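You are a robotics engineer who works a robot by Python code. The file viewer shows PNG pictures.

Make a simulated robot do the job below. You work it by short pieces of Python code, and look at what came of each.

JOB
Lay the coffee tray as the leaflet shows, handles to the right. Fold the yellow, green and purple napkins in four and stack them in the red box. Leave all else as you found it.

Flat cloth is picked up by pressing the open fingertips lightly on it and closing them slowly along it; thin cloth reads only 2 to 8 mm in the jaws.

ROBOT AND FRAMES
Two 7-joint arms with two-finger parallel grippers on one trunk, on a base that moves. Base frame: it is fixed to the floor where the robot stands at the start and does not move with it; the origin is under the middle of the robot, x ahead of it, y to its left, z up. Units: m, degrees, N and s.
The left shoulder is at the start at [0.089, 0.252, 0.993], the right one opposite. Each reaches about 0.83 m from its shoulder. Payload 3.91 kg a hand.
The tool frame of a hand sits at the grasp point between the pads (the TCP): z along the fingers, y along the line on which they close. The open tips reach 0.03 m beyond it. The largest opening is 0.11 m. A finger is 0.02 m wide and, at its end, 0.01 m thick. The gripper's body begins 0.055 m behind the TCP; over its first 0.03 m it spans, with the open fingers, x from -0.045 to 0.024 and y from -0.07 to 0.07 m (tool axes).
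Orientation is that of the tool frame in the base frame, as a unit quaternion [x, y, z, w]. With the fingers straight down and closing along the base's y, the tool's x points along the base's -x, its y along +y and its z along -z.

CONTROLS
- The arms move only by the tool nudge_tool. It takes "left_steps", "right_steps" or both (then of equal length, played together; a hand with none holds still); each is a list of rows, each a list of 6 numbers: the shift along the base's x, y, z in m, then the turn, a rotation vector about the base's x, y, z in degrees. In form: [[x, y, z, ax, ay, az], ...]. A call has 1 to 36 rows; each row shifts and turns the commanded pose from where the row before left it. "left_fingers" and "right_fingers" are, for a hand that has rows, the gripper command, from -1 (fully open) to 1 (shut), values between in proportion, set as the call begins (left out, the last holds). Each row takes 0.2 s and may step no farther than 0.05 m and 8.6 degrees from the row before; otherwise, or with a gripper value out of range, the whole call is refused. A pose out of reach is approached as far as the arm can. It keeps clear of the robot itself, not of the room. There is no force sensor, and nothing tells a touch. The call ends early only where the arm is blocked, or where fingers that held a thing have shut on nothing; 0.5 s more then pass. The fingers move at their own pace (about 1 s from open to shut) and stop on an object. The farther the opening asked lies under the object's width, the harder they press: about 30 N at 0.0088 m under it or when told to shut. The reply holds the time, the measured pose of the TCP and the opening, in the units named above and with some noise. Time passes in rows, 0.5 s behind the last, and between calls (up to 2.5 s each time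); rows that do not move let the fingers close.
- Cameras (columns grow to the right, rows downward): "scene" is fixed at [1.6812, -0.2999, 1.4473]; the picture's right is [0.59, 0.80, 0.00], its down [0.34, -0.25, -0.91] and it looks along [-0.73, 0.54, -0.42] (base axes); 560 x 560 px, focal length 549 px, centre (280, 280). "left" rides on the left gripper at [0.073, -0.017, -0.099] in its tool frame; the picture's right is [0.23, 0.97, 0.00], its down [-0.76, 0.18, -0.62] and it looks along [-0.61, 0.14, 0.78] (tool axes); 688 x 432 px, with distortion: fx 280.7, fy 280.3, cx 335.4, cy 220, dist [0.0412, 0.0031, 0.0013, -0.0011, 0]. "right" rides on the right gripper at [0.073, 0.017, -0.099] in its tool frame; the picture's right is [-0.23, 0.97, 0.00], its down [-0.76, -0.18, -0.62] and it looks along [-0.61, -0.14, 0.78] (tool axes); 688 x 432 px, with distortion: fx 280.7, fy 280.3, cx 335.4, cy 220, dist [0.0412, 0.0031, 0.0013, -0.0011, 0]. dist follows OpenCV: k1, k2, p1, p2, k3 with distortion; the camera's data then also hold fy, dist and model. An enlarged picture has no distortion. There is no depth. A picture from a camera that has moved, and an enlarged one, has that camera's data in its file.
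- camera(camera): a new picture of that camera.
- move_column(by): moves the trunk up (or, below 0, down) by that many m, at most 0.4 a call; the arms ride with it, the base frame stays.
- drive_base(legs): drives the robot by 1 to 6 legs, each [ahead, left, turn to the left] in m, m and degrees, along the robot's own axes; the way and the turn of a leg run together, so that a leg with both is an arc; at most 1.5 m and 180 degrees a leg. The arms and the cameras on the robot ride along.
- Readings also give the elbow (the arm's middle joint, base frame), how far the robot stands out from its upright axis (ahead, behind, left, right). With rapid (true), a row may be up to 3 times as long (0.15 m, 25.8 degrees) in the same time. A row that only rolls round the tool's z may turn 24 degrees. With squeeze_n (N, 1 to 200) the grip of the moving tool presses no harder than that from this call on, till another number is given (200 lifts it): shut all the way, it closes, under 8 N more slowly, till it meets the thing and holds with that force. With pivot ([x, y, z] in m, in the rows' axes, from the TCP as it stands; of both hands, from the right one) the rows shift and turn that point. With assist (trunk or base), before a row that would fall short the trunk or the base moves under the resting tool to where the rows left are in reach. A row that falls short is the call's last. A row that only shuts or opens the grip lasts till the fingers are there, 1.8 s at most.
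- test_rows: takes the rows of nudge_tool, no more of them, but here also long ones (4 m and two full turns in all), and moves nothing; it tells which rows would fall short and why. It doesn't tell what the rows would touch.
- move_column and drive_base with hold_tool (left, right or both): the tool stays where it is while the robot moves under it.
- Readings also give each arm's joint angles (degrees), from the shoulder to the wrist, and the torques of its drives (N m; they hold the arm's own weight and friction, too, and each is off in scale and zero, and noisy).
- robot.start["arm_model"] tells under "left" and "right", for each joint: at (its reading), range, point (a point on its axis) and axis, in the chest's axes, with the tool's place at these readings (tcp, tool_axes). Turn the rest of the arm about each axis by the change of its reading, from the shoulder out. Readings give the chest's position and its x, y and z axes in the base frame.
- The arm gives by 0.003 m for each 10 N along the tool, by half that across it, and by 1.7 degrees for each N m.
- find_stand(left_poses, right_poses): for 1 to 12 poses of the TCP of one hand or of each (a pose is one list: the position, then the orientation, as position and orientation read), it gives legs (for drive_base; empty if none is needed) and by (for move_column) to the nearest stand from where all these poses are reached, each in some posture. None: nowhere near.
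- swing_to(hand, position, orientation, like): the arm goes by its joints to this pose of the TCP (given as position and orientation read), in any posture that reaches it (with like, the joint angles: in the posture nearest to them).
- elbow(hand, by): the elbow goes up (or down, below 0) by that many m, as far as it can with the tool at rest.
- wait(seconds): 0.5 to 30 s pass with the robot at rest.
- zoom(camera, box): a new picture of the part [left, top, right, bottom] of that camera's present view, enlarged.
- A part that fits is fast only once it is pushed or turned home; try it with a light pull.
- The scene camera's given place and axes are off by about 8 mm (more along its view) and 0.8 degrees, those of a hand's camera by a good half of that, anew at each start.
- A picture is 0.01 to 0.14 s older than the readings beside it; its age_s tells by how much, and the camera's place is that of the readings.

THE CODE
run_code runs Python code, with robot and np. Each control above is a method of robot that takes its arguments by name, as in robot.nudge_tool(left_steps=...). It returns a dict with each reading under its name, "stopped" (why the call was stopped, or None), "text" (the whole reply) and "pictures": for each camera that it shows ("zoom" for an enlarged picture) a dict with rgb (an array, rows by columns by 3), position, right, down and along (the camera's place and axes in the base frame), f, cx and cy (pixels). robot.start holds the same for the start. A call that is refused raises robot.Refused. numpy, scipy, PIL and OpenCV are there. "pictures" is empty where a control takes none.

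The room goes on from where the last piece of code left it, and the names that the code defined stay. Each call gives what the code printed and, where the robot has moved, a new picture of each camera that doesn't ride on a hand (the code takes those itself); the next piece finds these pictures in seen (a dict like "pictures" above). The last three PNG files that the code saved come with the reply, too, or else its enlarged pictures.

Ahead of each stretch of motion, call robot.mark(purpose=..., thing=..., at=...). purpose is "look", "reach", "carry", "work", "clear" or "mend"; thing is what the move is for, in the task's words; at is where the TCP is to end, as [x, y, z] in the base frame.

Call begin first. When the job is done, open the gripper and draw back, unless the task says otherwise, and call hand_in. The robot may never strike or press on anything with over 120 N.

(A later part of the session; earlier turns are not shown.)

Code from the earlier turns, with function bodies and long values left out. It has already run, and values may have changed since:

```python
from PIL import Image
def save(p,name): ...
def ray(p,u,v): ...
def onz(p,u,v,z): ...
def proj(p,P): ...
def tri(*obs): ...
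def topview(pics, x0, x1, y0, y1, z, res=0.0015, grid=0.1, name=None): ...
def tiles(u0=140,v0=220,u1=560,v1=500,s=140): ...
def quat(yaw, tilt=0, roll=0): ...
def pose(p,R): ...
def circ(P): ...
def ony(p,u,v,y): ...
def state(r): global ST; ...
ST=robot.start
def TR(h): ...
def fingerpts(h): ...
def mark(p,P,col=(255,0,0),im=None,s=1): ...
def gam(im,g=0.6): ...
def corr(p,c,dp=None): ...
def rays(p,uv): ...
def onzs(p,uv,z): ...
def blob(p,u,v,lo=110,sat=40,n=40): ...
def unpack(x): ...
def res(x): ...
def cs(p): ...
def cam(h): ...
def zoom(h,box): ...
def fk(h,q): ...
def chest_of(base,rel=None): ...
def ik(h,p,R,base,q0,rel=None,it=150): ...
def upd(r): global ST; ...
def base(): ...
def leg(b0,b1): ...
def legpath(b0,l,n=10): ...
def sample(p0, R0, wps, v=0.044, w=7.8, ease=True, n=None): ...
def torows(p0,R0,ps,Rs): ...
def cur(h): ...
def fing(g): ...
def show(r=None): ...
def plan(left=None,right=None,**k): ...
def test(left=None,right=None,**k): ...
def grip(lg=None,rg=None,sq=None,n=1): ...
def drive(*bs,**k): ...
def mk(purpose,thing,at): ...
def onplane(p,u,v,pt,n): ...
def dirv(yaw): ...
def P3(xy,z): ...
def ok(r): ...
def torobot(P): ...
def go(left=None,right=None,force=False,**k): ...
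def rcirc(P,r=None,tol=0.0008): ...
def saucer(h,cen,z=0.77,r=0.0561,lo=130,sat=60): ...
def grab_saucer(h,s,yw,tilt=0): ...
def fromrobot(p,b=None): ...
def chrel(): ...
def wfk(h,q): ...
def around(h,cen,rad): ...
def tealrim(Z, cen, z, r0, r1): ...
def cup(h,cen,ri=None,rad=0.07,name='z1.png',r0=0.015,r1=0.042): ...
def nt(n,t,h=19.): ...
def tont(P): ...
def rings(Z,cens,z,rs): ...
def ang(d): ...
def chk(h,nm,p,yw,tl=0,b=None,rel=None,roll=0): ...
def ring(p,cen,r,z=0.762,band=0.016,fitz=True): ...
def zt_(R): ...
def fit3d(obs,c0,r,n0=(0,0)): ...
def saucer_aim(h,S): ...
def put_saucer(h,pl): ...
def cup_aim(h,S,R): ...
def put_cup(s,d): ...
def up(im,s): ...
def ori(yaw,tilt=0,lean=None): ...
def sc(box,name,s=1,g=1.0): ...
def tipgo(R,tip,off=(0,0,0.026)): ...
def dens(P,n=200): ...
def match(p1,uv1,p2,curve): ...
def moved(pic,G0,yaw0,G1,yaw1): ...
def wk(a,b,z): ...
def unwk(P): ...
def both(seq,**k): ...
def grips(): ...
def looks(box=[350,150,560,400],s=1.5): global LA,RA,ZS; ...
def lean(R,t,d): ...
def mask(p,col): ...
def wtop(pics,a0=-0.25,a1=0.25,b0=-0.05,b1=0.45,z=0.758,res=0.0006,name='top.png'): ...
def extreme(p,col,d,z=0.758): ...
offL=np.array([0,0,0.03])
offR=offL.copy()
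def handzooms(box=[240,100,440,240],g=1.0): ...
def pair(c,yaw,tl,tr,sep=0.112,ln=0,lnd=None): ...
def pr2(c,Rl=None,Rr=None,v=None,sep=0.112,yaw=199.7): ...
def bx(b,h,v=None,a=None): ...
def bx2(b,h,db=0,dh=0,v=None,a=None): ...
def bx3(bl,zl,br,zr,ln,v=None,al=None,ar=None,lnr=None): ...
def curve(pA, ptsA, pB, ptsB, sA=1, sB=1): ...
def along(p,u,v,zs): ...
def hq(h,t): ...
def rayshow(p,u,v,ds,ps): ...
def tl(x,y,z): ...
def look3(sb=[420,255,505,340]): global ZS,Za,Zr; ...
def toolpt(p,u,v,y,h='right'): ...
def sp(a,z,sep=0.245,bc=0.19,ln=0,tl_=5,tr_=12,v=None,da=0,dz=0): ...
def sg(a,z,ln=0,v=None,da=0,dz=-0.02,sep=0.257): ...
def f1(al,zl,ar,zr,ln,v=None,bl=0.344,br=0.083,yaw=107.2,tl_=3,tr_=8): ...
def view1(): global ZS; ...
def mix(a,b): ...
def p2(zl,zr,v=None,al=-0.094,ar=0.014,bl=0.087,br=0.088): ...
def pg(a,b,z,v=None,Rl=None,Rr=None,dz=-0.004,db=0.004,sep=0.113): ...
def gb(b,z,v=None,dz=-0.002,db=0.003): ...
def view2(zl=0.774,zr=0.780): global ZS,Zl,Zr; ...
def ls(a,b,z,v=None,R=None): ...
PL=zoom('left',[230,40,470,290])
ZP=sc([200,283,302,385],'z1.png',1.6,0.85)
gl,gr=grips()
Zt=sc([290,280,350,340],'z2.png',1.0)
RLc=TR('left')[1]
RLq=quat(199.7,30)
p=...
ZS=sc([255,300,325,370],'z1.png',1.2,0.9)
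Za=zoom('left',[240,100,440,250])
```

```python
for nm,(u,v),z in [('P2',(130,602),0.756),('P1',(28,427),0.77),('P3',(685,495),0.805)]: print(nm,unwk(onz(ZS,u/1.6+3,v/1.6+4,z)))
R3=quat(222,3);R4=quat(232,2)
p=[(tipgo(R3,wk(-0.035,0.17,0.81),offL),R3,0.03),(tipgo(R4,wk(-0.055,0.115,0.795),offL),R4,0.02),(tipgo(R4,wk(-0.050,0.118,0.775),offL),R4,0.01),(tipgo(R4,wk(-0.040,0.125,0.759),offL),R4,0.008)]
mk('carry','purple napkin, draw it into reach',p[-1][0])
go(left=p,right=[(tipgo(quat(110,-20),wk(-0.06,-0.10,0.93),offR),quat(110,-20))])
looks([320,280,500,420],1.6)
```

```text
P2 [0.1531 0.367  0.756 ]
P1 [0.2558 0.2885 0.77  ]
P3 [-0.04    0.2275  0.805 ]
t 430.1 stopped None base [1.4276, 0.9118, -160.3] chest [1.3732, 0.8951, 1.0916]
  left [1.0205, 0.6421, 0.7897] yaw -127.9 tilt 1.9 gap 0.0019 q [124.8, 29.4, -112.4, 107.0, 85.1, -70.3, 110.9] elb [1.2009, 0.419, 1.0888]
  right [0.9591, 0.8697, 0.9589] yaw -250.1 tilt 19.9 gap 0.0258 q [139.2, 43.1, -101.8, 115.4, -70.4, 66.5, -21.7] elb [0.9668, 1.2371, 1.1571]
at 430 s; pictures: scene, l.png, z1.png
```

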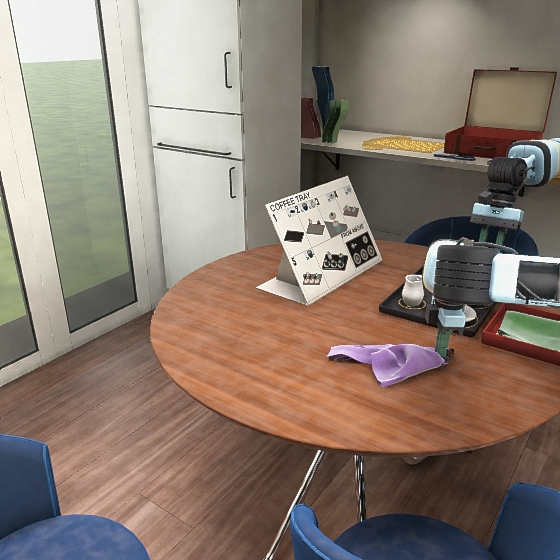

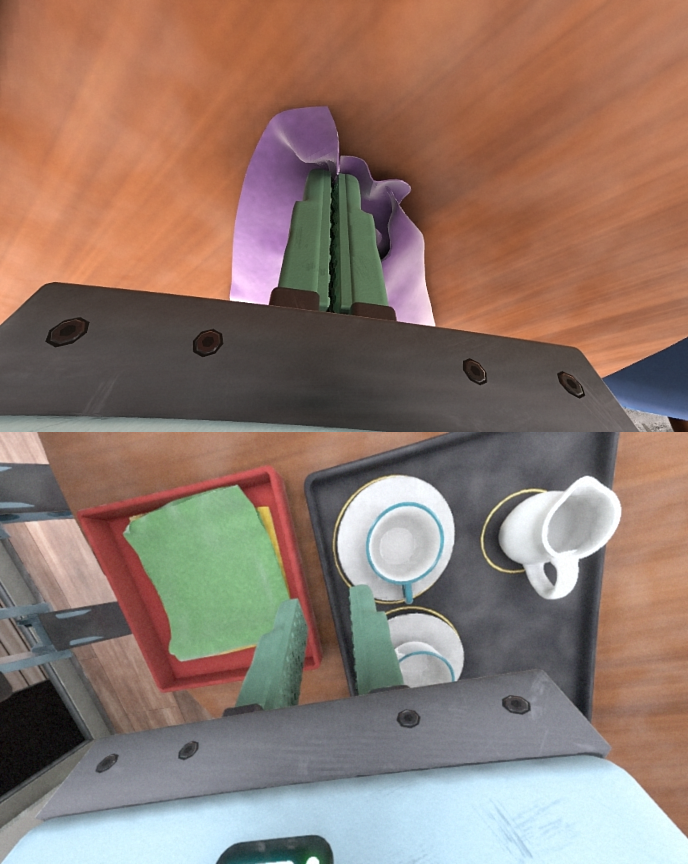

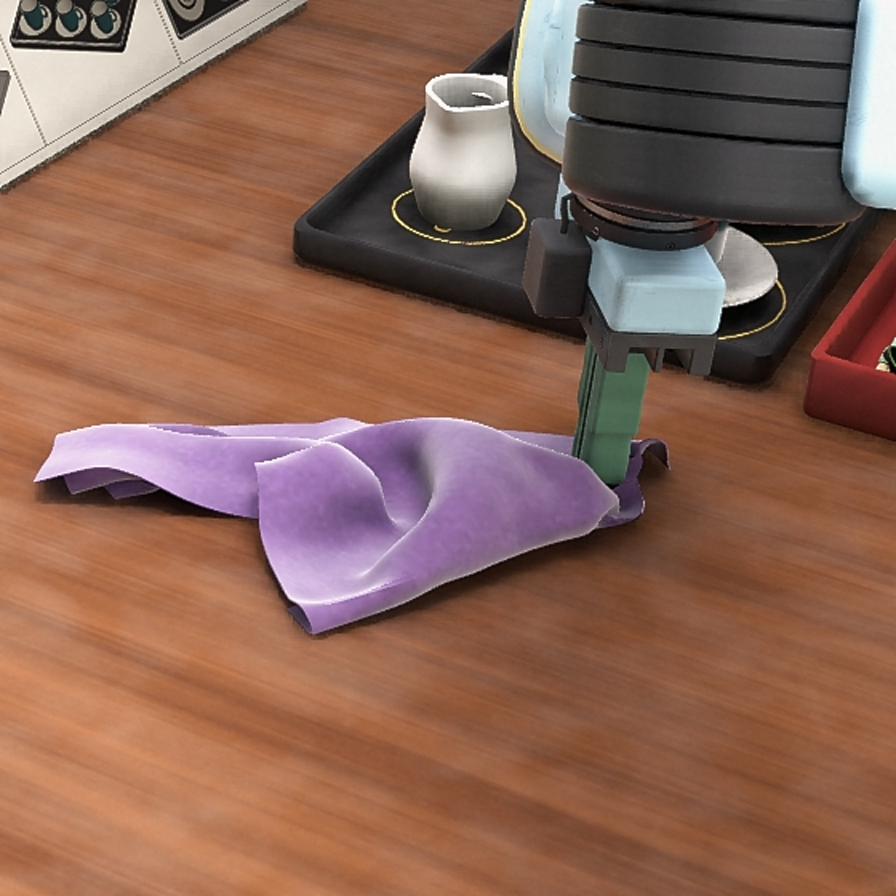

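```python
mk('clear','purple napkin',wk(-0.03,0.2,0.90))
grip(lg=0.022)
R5=quat(205,10)
go(left=[(tipgo(R4,wk(-0.040,0.125,0.80),offL),R4,0.015),(tipgo(R5,wk(-0.03,0.27,0.90),offL),R5,0.035)],right=[(tipgo(quat(95,-18),wk(-0.075,0.02,0.89),offR),quat(95,-18))],lg=0.026)
looks([320,300,480,410],1.6)
```

```text
gaps 0.0219 0.0258 None
t 432.9 stopped None base [1.4276, 0.9119, -160.3] chest [1.3726, 0.8951, 1.0888]
  left [1.0641, 0.503, 0.9295] yaw -155.0 tilt 9.8 gap 0.0259 q [142.9, 56.8, -109.0, 119.6, 90.7, -79.8, 67.2] elb [1.3441, 0.339, 1.1451]
  right [1.0168, 0.7615, 0.9182] yaw -265.3 tilt 18.0 gap 0.0258 q [139.6, 21.4, -106.2, 113.2, -82.0, 57.6, 14.3] elb [0.952, 1.1139, 1.172]
at 433 s; pictures: scene, l.png, z1.png
```

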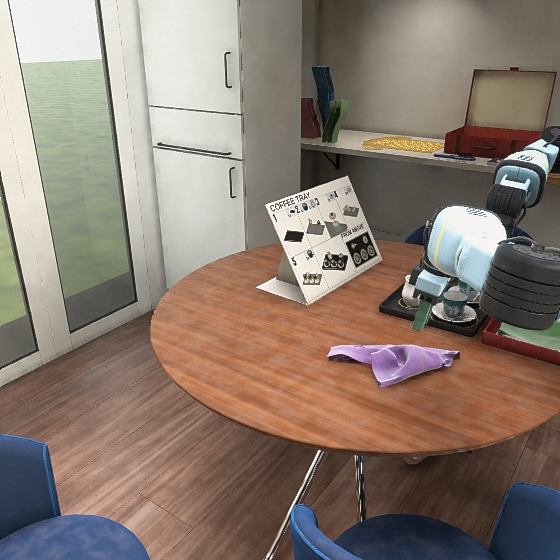

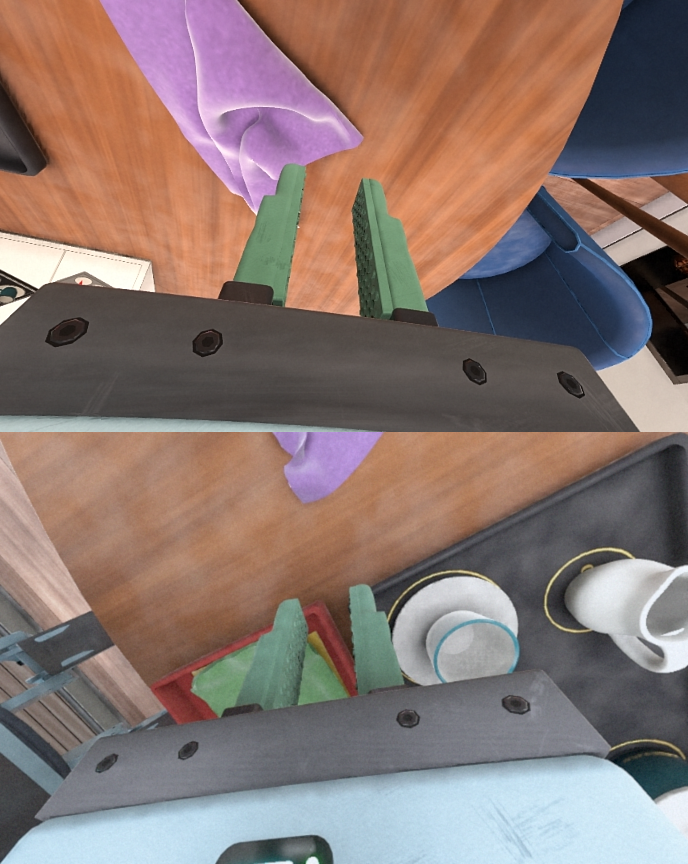

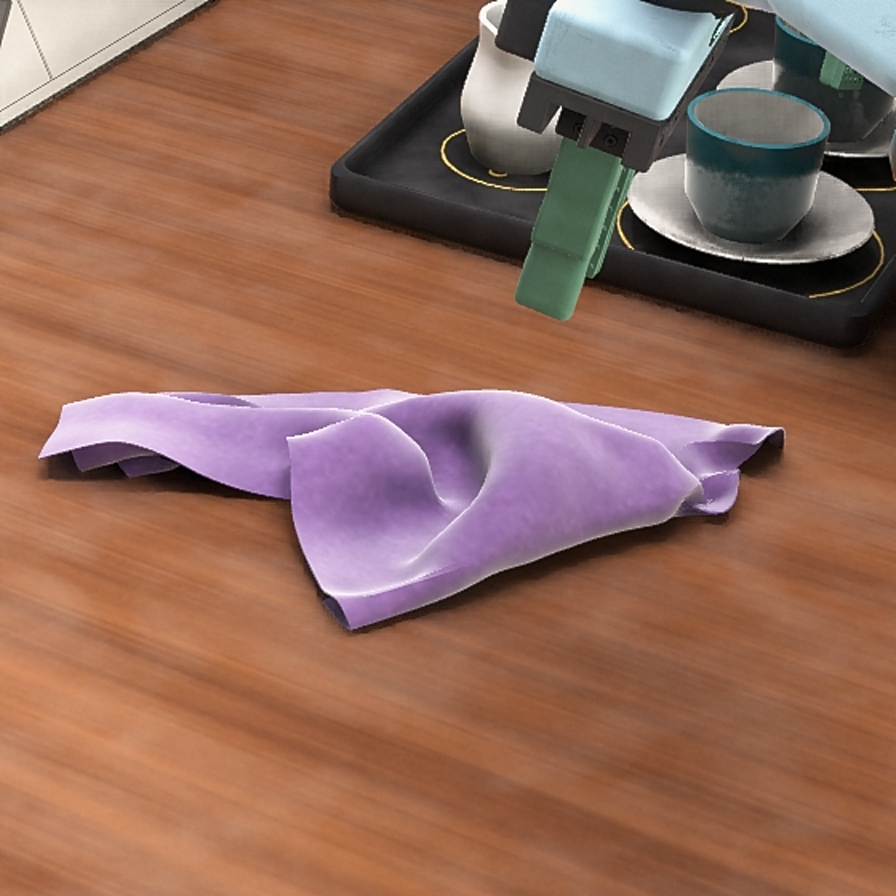

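```python
Zr=zoom('right',[260,0,400,90]); Zl=zoom('left',[190,70,380,240])
Image.fromarray(np.vstack([gam(Zr['rgb'],1.1),gam(Zl['rgb'],1.4)])).save('l.png')
Z1=sc([425,335,470,380],'z1.png',1.3,0.9); Z2=sc([355,330,420,395],'z2.png',1.4,1.0)
```

```text
at 433 s; pictures: l.png, z1.png, z2.png
```

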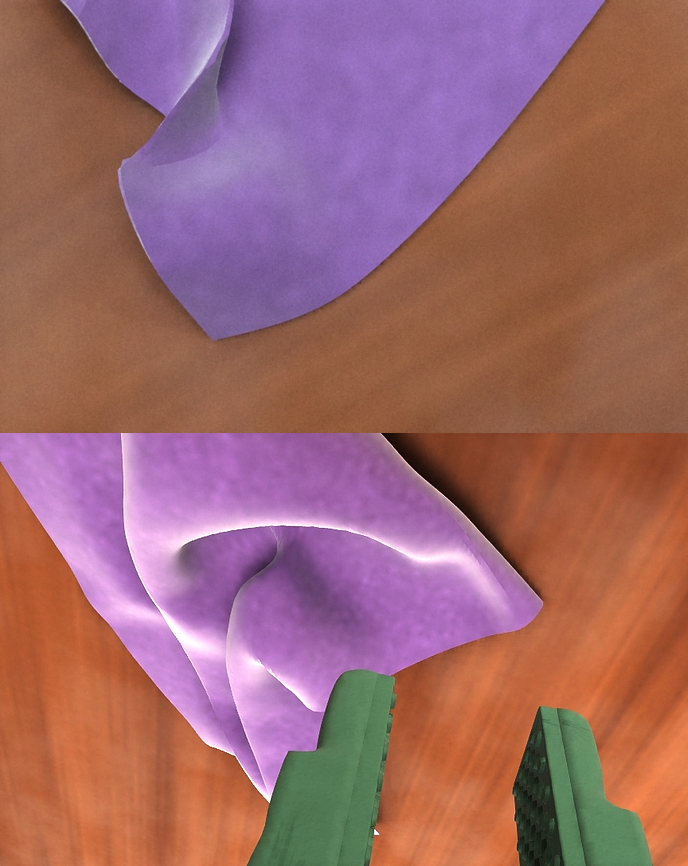

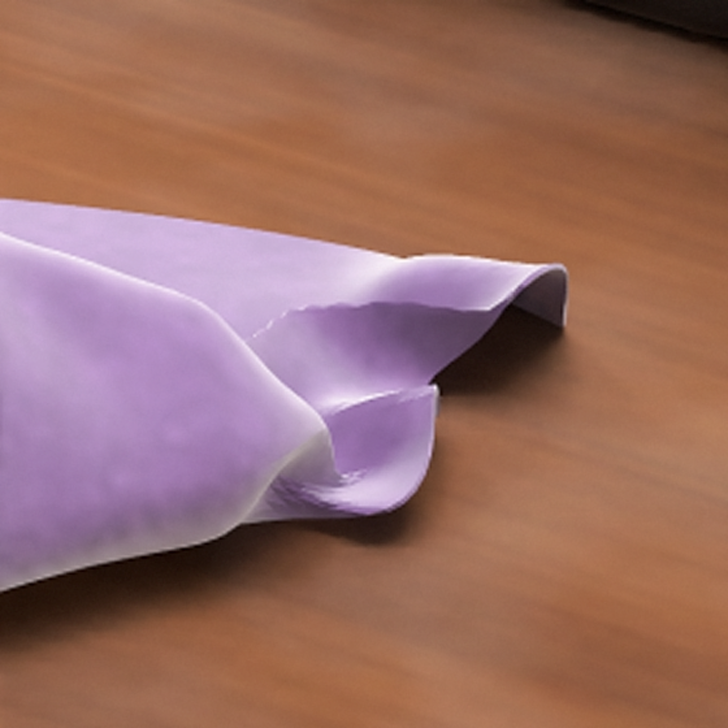

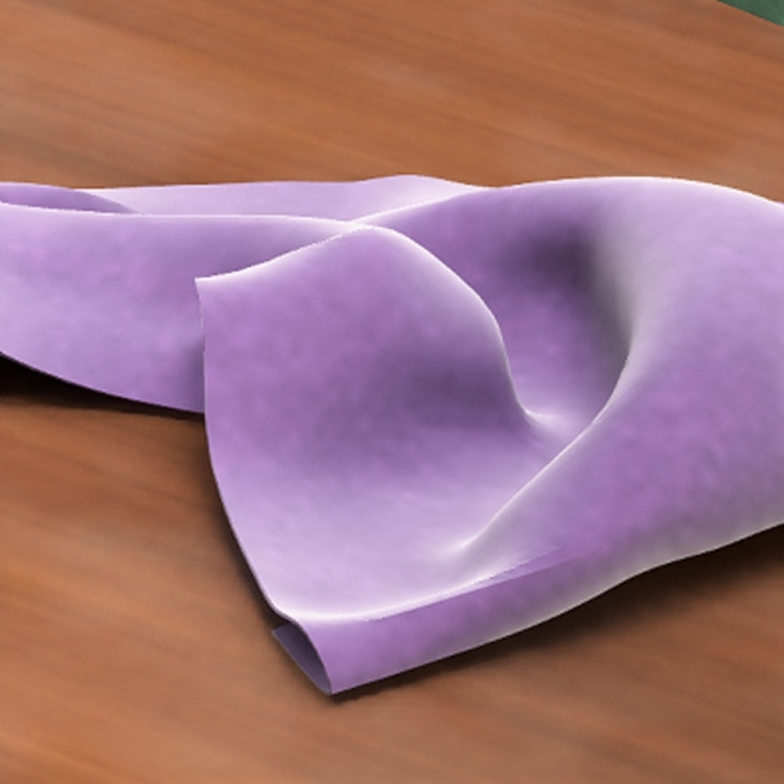

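```python
c=onz(Zr,215,340,0.759); print('P3',unwk(c))
for nm,(u,v),z in [('H34a',(330,300),0.761),('H34b',(470,165),0.760),('H34c',(600,0),0.760),('H32a',(150,265),0.768),('H32b',(120,168),0.772),('H32c',(165,115),0.762)]:
    X=onz(Zr,u,v,z); print(nm,unwk(X),round(float(np.degrees(np.arctan2(*(X-c)[1::-1])))%360),round(np.linalg.norm((X-c)[:2]),3))
print(unwk(onz(Z1,565/1.3+20,325/1.3+15,0.757)))
```

```text
P3 [-0.0752  0.0917  0.759 ]
H34a [-0.0539  0.0872  0.761 ] 188 0.022
H34b [-0.0233  0.0941  0.76  ] 202 0.052
H34c [0.0053 0.1048 0.76  ] 209 0.082
H32a [-0.0786  0.1052  0.768 ] 304 0.014
H32b [-0.0754  0.1187  0.772 ] 290 0.027
H32c [-0.0657  0.1246  0.762 ] 274 0.034
[-0.075   0.0919  0.757 ]
at 433 s; pictures: none, as the robot has not moved
```

```python
RR6=quat(102,0)
for ln in (0,15,30):
    Rh=ori(110,ln,230)
    print('right',ln); test(right=[(tipgo(RR6,wk(-0.064,0.099,0.76),offR),RR6),(tipgo(Rh,wk(-0.02,0.14,1.17),offR),Rh)])
for h in (85,110,140,170):
    R=quat(h,72); print('left',h)
    test(left=[(tipgo(quat(150,30),wk(-0.03,0.33,0.92),offL),quat(150,30)),(tipgo(R,wk(-0.02,0.19,0.91),offL),R),(tipgo(quat(110,5),wk(-0.10,0.34,1.06),offL),quat(110,5))])
```

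```text
right 0
17 rows: right hand would fall short: row 13, 14, 15, 16, 17 (row 13: the arm would meet the robot's body; short by 0.033 m and 0.0 degrees; no clear posture reaches the last pose from here; it does with the base 0.071 m ahead and 0.071 to the left; it does with the tool turned by [-28.0, -10.0, 0.0] degrees about the base axes; with assist the robot looks for a place from which the rows are in reach)
right 15
17 rows: every row is in reach
right 30
17 rows: every row is in reach
left 85
28 rows: every row is in reach
left 110
25 rows: every row is in reach
left 140
24 rows: every row is in reach
left 170
26 rows: every row is in reach
at 433 s; pictures: scene
```

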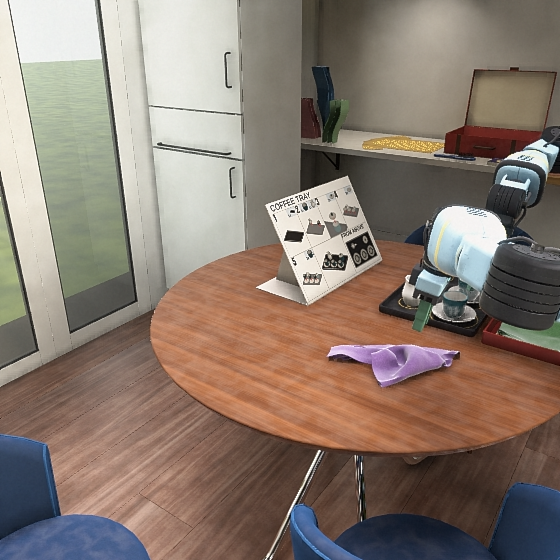

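```python
RR6=lean(quat(103,0),2,193); RLw=quat(140,45)
mk('reach','purple napkin, near corner',tipgo(RR6,wk(-0.066,0.099,0.757),offR))
go(right=[(tipgo(RR6,wk(-0.068,0.085,0.82),offR),RR6,0.03),(tipgo(RR6,wk(-0.066,0.099,0.782),offR),RR6,0.015)],left=[(tipgo(RLw,wk(-0.04,0.36,0.93),offL),RLw)],rg=0.028)
Zr=zoom('right',[220,70,430,230]); Image.fromarray(up(Zr['rgb'],1.3)).save('a.png')
Z1=sc([425,320,485,380],'z1.png',1.2,0.9)
print([unwk(g) for g in grips()])
```

```text
t 435.6 stopped None base [1.4276, 0.9118, -160.3] chest [1.3729, 0.8949, 1.0905]
  left [1.1152, 0.406, 0.9521] yaw -219.8 tilt 45.3 gap 0.0259 q [135.4, 90.8, -103.2, 114.1, 120.5, -55.7, -45.4] elb [1.528, 0.329, 1.08]
  right [1.037, 0.6755, 0.8122] yaw -257.0 tilt 2.0 gap 0.0286 q [129.9, -6.4, -113.4, 85.5, -80.7, 66.8, 5.1] elb [0.987, 0.958, 1.1177]
[array([-0.0398,  0.3599,  0.931 ]), array([-0.0669,  0.0981,  0.7822])]
at 436 s; pictures: scene, a.png, z1.png
```

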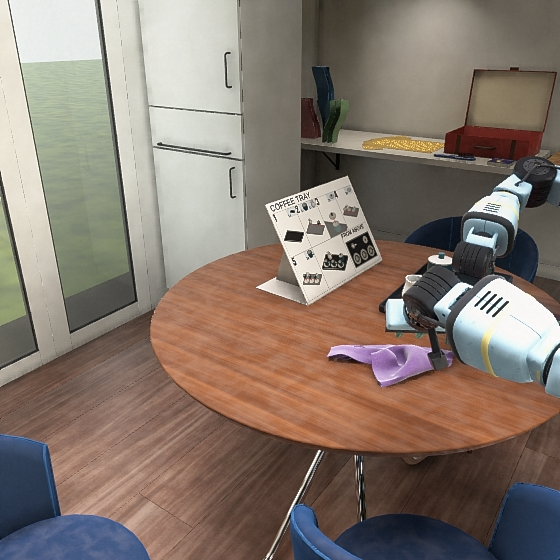

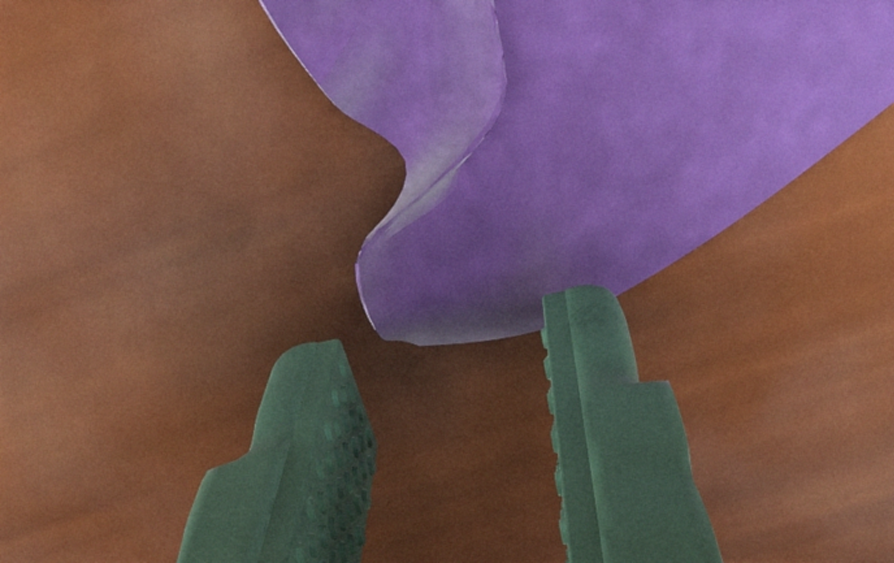

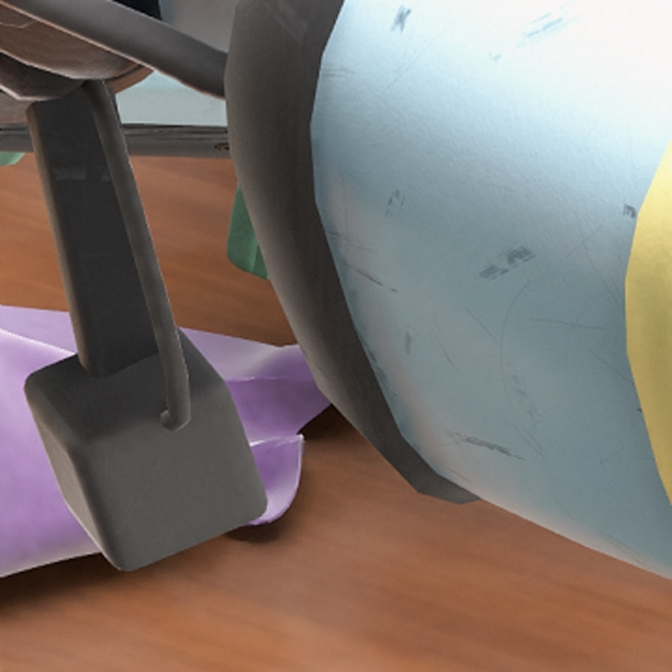

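```python
for nm,(u,v),z in [('H32',(357,270),0.771),('H32b',(378,335),0.767),('crest',(430,345),0.766),('H34',(620,292),0.760),('H34b',(750,210),0.760)]:
    print(nm,unwk(onz(Zr,u/1.3,v/1.3,z)))
Zl=around('left',wk(-0.066,0.10,0.772),0.06); Image.fromarray(up(Zl['rgb'][::-1,::-1],1.3)).save('l.png')
```

```text
H32 [-0.076   0.1134  0.771 ]
H32b [-0.0784  0.1005  0.767 ]
crest [-0.0713  0.0954  0.766 ]
H34 [-0.0394  0.0905  0.76  ]
H34b [-0.0164  0.0967  0.76  ]
at 436 s; pictures: l.png
```

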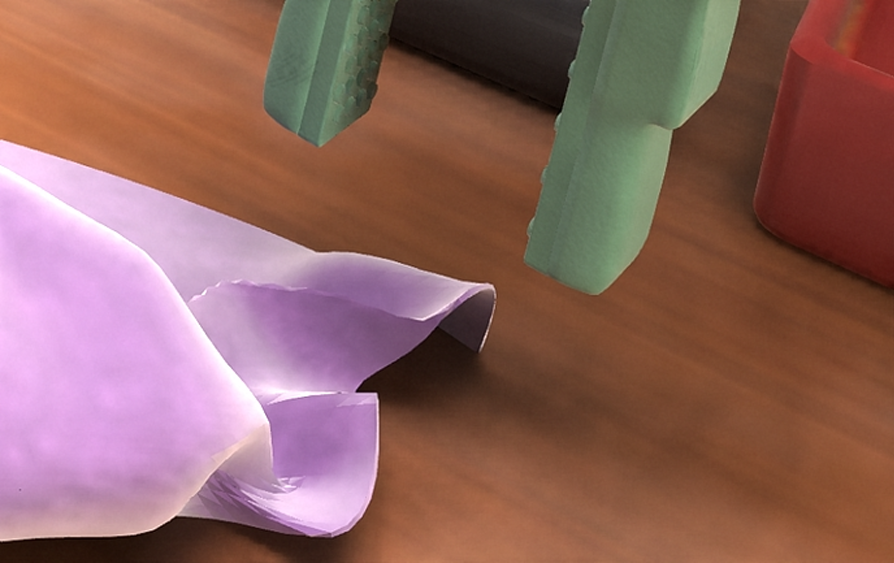

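```python
go(right=[(tipgo(RR6,wk(-0.067,0.099,0.768),offR),RR6,0.008),(tipgo(RR6,wk(-0.067,0.099,0.7565),offR),RR6,0.005)],quiet=True)
print([unwk(g) for g in grips()])
Zl=around('left',wk(-0.066,0.10,0.772),0.06); Zr=zoom('right',[230,90,420,240])
Image.fromarray(np.vstack([Zl['rgb'][::-1,::-1],Zr['rgb']])).save('l.png')
```

```text
[array([-0.0398,  0.3598,  0.9311]), array([-0.0679,  0.0981,  0.757 ])]
at 437 s; pictures: scene, l.png
```

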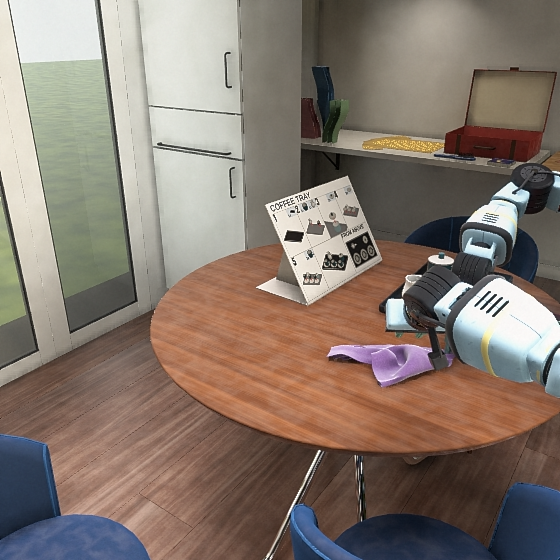

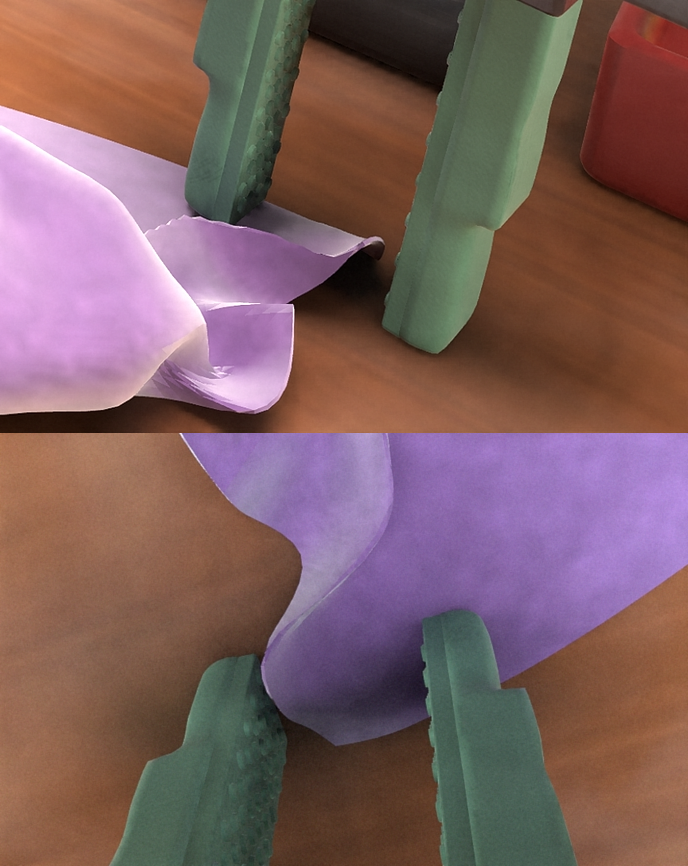

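```python
go(right=[(tipgo(RR6,wk(-0.067,0.099,0.7550),offR),RR6,0.005)],quiet=True)
print([unwk(g) for g in grips()])
grip(rg=0.0,sq=200)
Zl=around('left',wk(-0.066,0.10,0.772),0.06); Zr=zoom('right',[250,110,400,240])
Image.fromarray(np.vstack([Zl['rgb'][::-1,::-1],Zr['rgb']])).save('l.png')
```

```text
[array([-0.04  ,  0.3597,  0.9313]), array([-0.0679,  0.098 ,  0.757 ])]
gaps 0.0259 0.0019 None
at 438 s; pictures: scene, l.png
```

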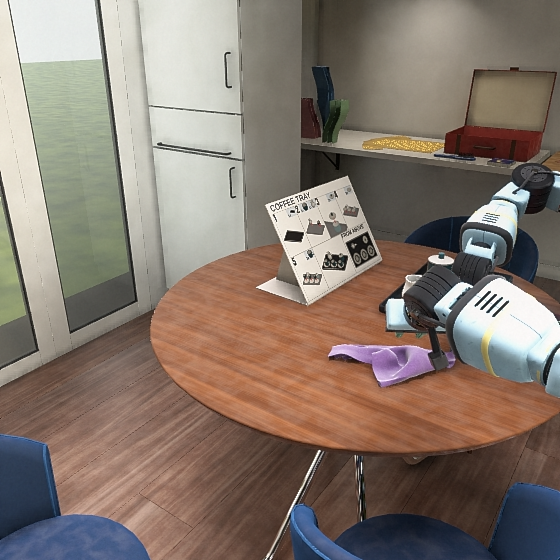

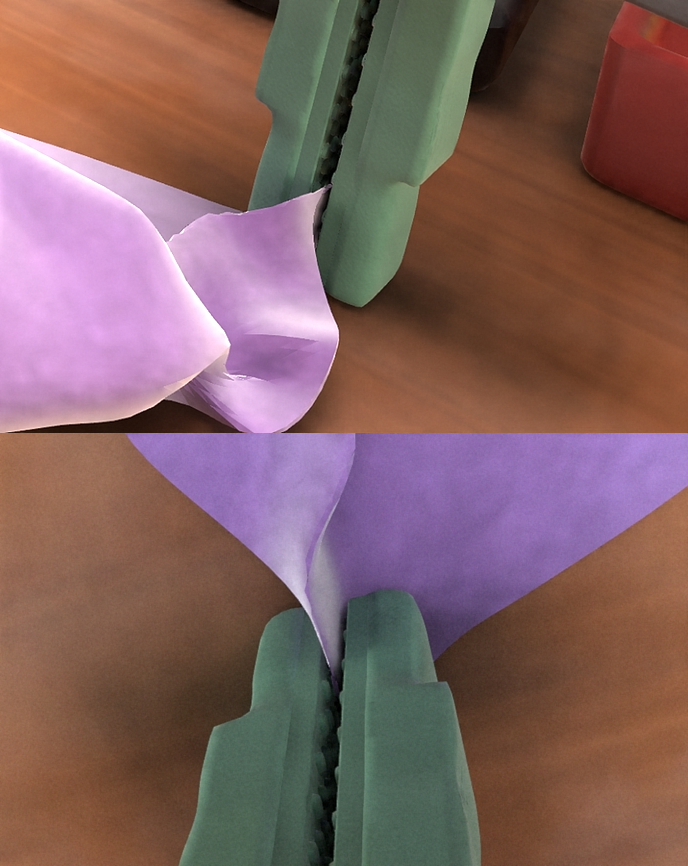

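```python
Rh=ori(110,20,225); RLw=quat(125,70)
mk('carry','purple napkin, lift by its corner to unfold it',tipgo(Rh,wk(-0.01,0.14,1.17),offR))
go(right=[(tipgo(RR6,wk(-0.063,0.10,0.79),offR),RR6,0.012),(tipgo(ori(105,6,225),wk(-0.025,0.125,0.92),offR),ori(105,6,225),0.03),(tipgo(ori(108,15,225),wk(0.0,0.145,1.08),offR),ori(108,15,225),0.03),(tipgo(Rh,wk(-0.005,0.145,1.17),offR),Rh,0.02)],left=[(tipgo(RLw,wk(-0.05,0.33,0.925),offL),RLw)])
LA=cam('left');RA=cam('right'); Image.fromarray(np.vstack([LA['rgb'][::-1,::-1],gam(RA['rgb'],.8)])).save('l.png')
ZS=sc([370,140,530,400],'z1.png',1.4)
```

```text
t 442.5 stopped None base [1.4276, 0.9118, -160.3] chest [1.3726, 0.8947, 1.0891]
  left [1.1156, 0.4278, 0.9357] yaw -234.8 tilt 69.9 gap 0.0259 q [126.8, 88.5, -109.2, 104.9, 161.1, -55.2, -92.4] elb [1.5159, 0.3259, 1.072]
  right [1.0009, 0.6188, 1.1981] yaw -251.5 tilt 19.9 gap 0.0019 q [160.3, -10.8, -89.9, 55.4, -67.6, 90.6, -21.2] elb [1.068, 0.9569, 1.2811]
at 443 s; pictures: scene, l.png, z1.png
```

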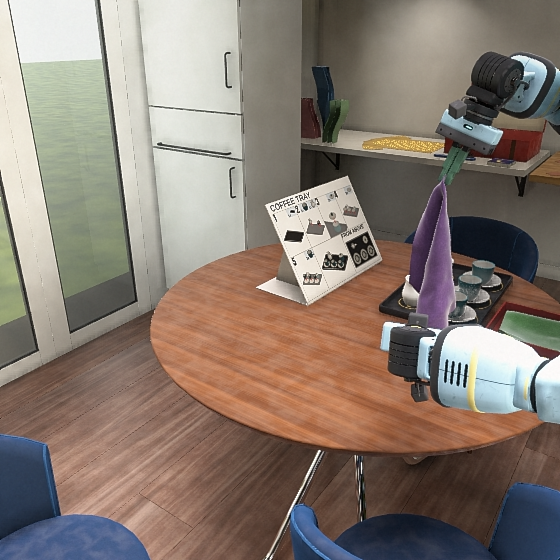

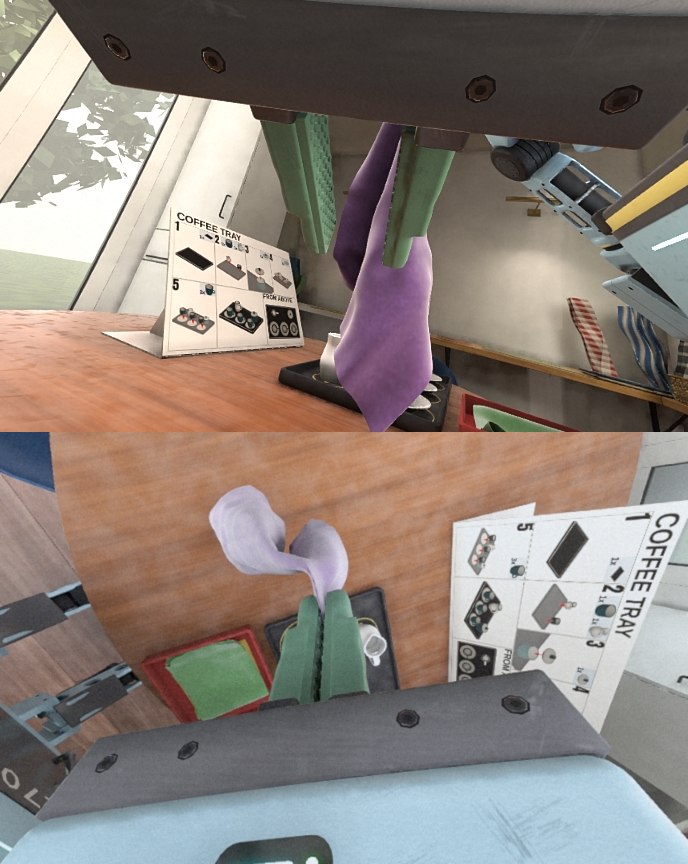

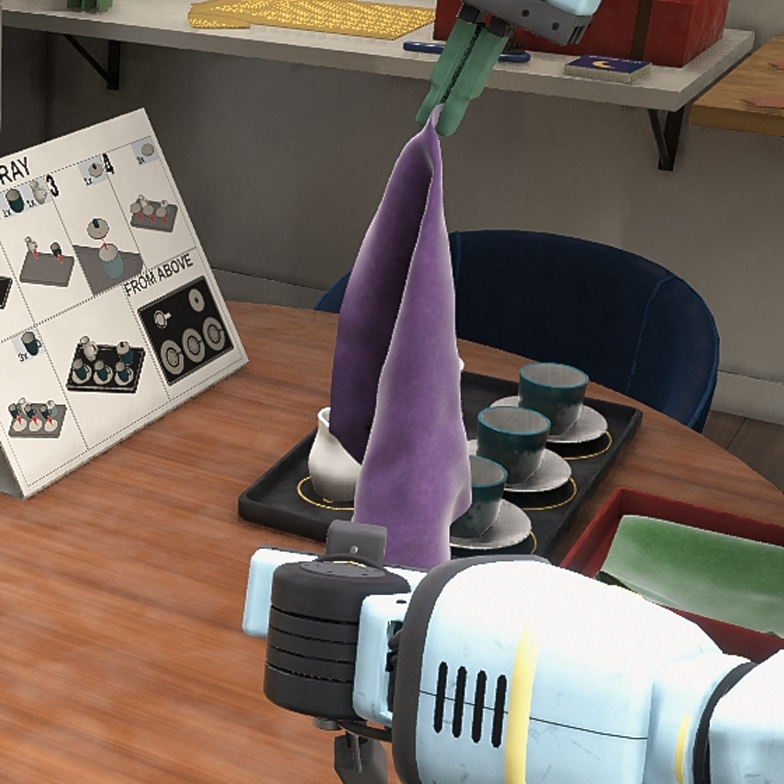

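```python
Zl=zoom('left',[230,0,370,320]); Zr=zoom('right',[190,35,380,190])
Image.fromarray(up(gam(Zl['rgb'][::-1,::-1],.75),1.8)).save('a.png'); Image.fromarray(up(gam(Zr['rgb'],1.3),1.6)).save('b.png')
ZS=sc([395,170,490,340],'z1.png',1.7,0.65)
```

```text
at 445 s; pictures: a.png, b.png, z1.png
```

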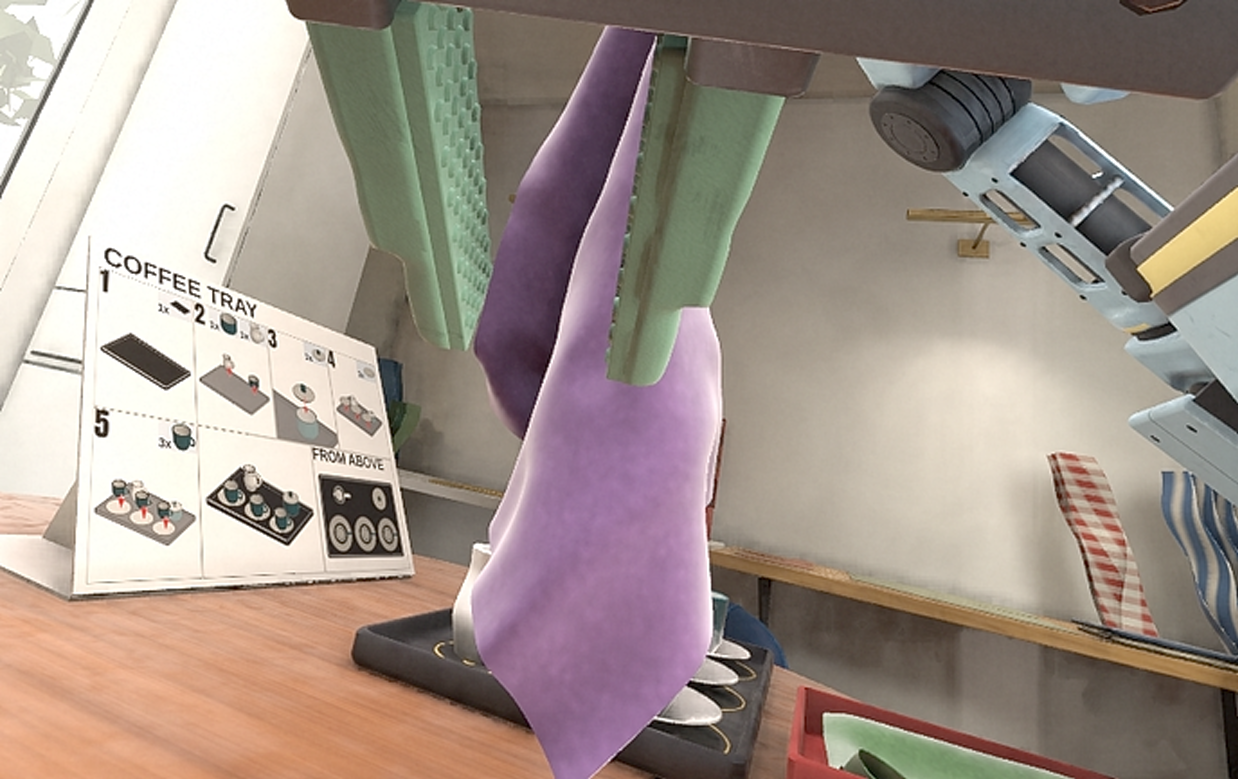

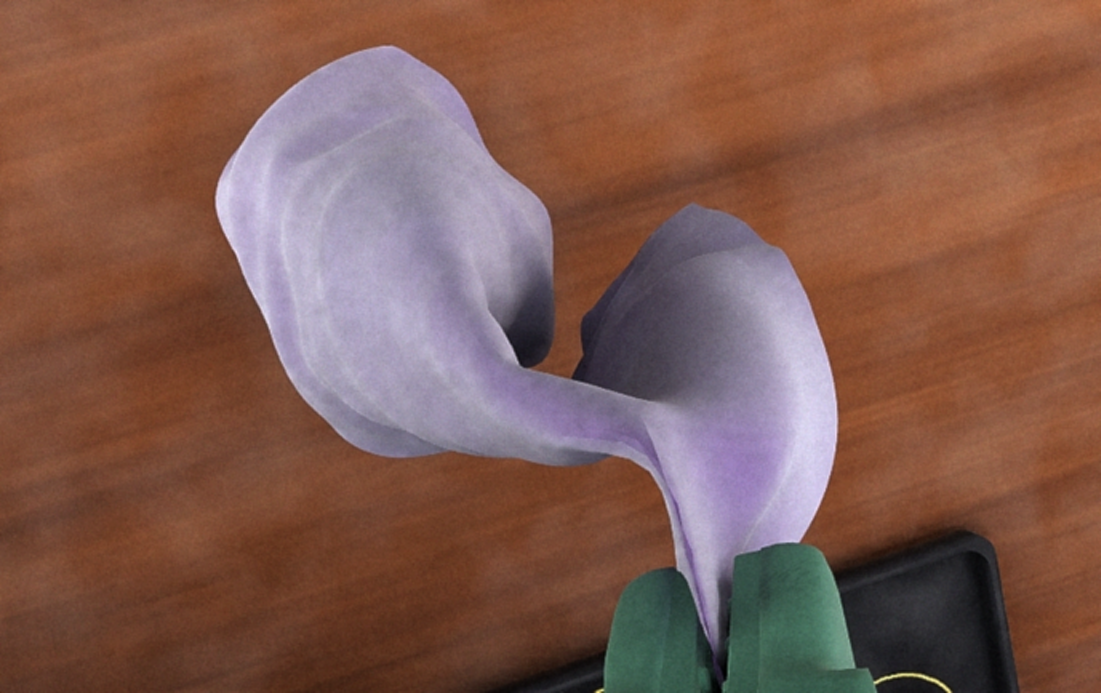

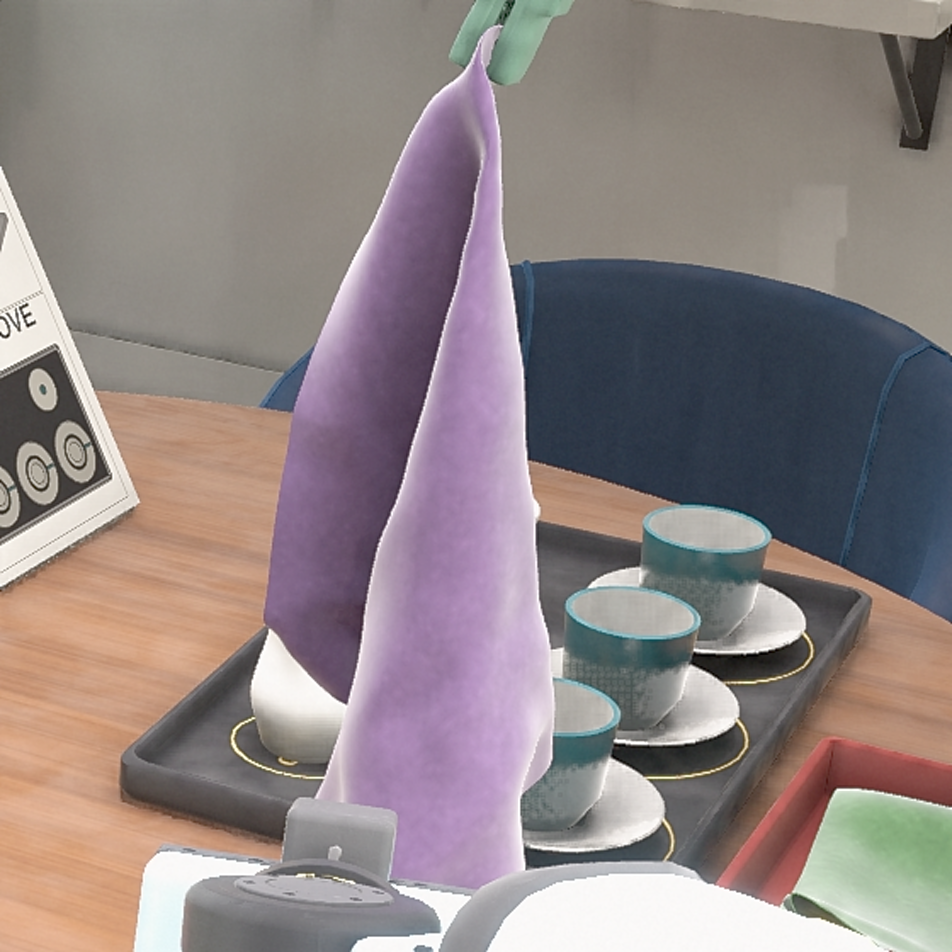

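```python
tip=wk(-0.005,0.145,1.17)
p=[(tipgo(ori(y,20,225),tip,offR),ori(y,20,225)) for y in (70,30,-10,-35)]
r=test(right=p)
if ok(r):
    mk('work','purple napkin, turn its corner to the left hand',p[-1][0])
    go(right=p,w=7)
    LA=cam('left');RA=cam('right'); Image.fromarray(np.vstack([LA['rgb'][::-1,::-1],gam(RA['rgb'],.8)])).save('l.png')
    ZS=sc([395,170,490,340],'z1.png',1.5,0.65)
```

```text
20 rows: every row is in reach
t 450.0 stopped None base [1.4276, 0.9119, -160.3] chest [1.3727, 0.8949, 1.0894]
  left [1.1156, 0.428, 0.9359] yaw -234.7 tilt 69.9 gap 0.0259 q [126.8, 88.5, -109.2, 104.9, 161.1, -55.2, -92.4] elb [1.5149, 0.326, 1.0728]
  right [1.0004, 0.6183, 1.1989] yaw -34.8 tilt 20.2 gap 0.0019 q [161.5, -10.7, -92.2, 55.5, -65.1, 89.0, 123.6] elb [1.0709, 0.9591, 1.2859]
at 451 s; pictures: scene, l.png, z1.png
```

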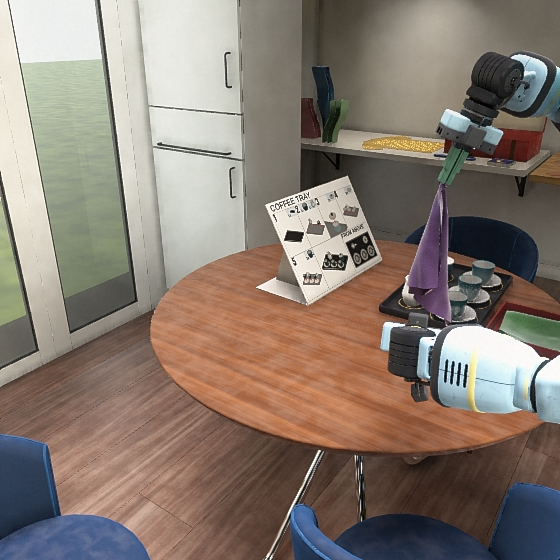

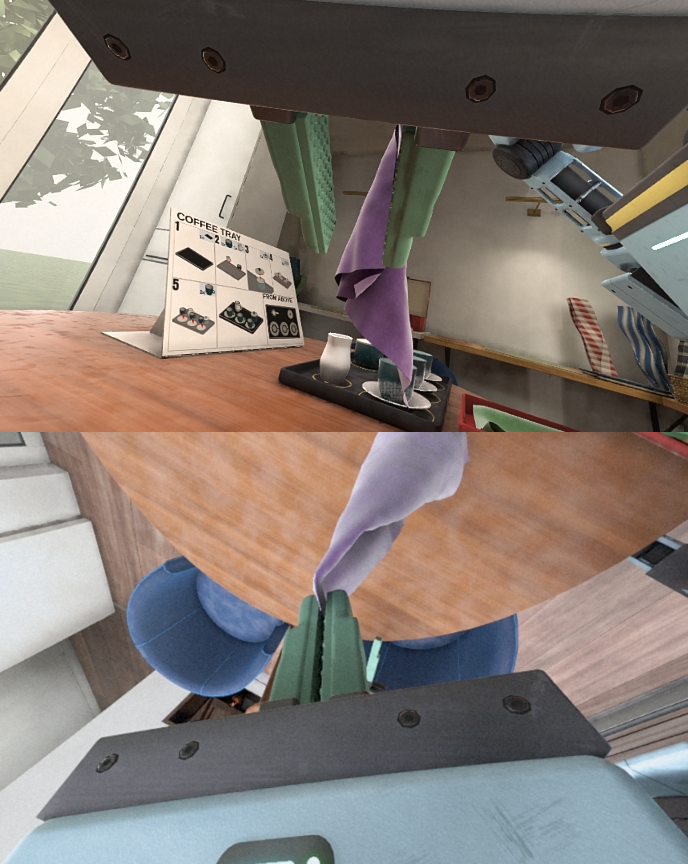

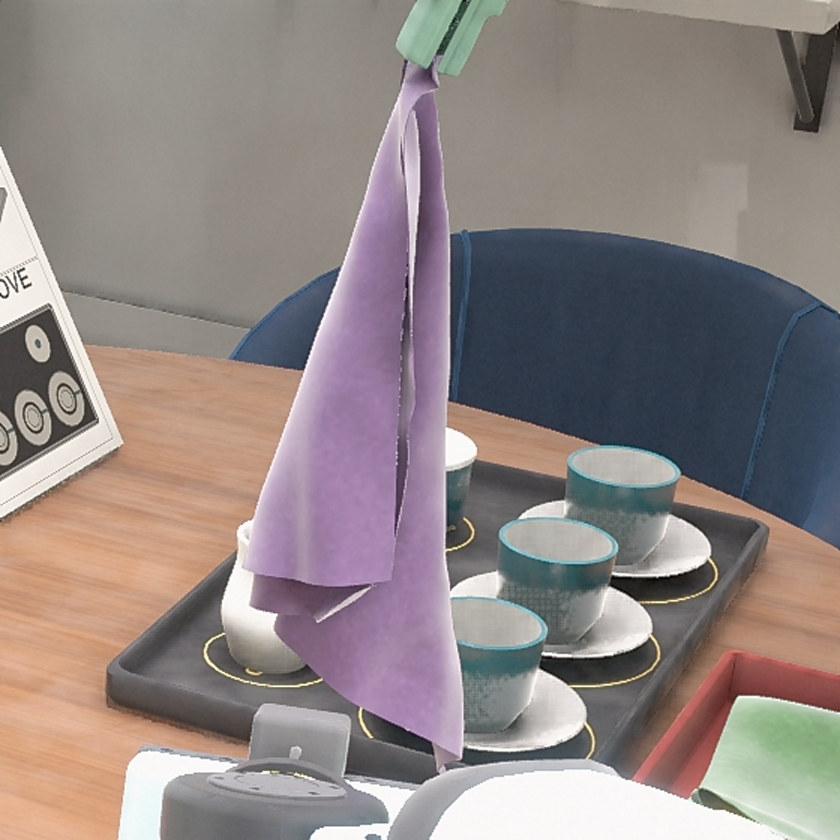

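```python
Z1=sc([420,165,470,235],'z2.png',1.5,0.6)
ZS=sc([395,235,480,325],'z1.png',1.5,0.65)
Zl=zoom('left',[250,90,380,300]); Zr=zoom('right',[290,0,480,200])
Image.fromarray(np.vstack([gam(Zl['rgb'][::-1,::-1],.7),gam(Zr['rgb'],1.1)])).save('l.png')
```

```text
at 453 s; pictures: z2.png, z1.png, l.png
```

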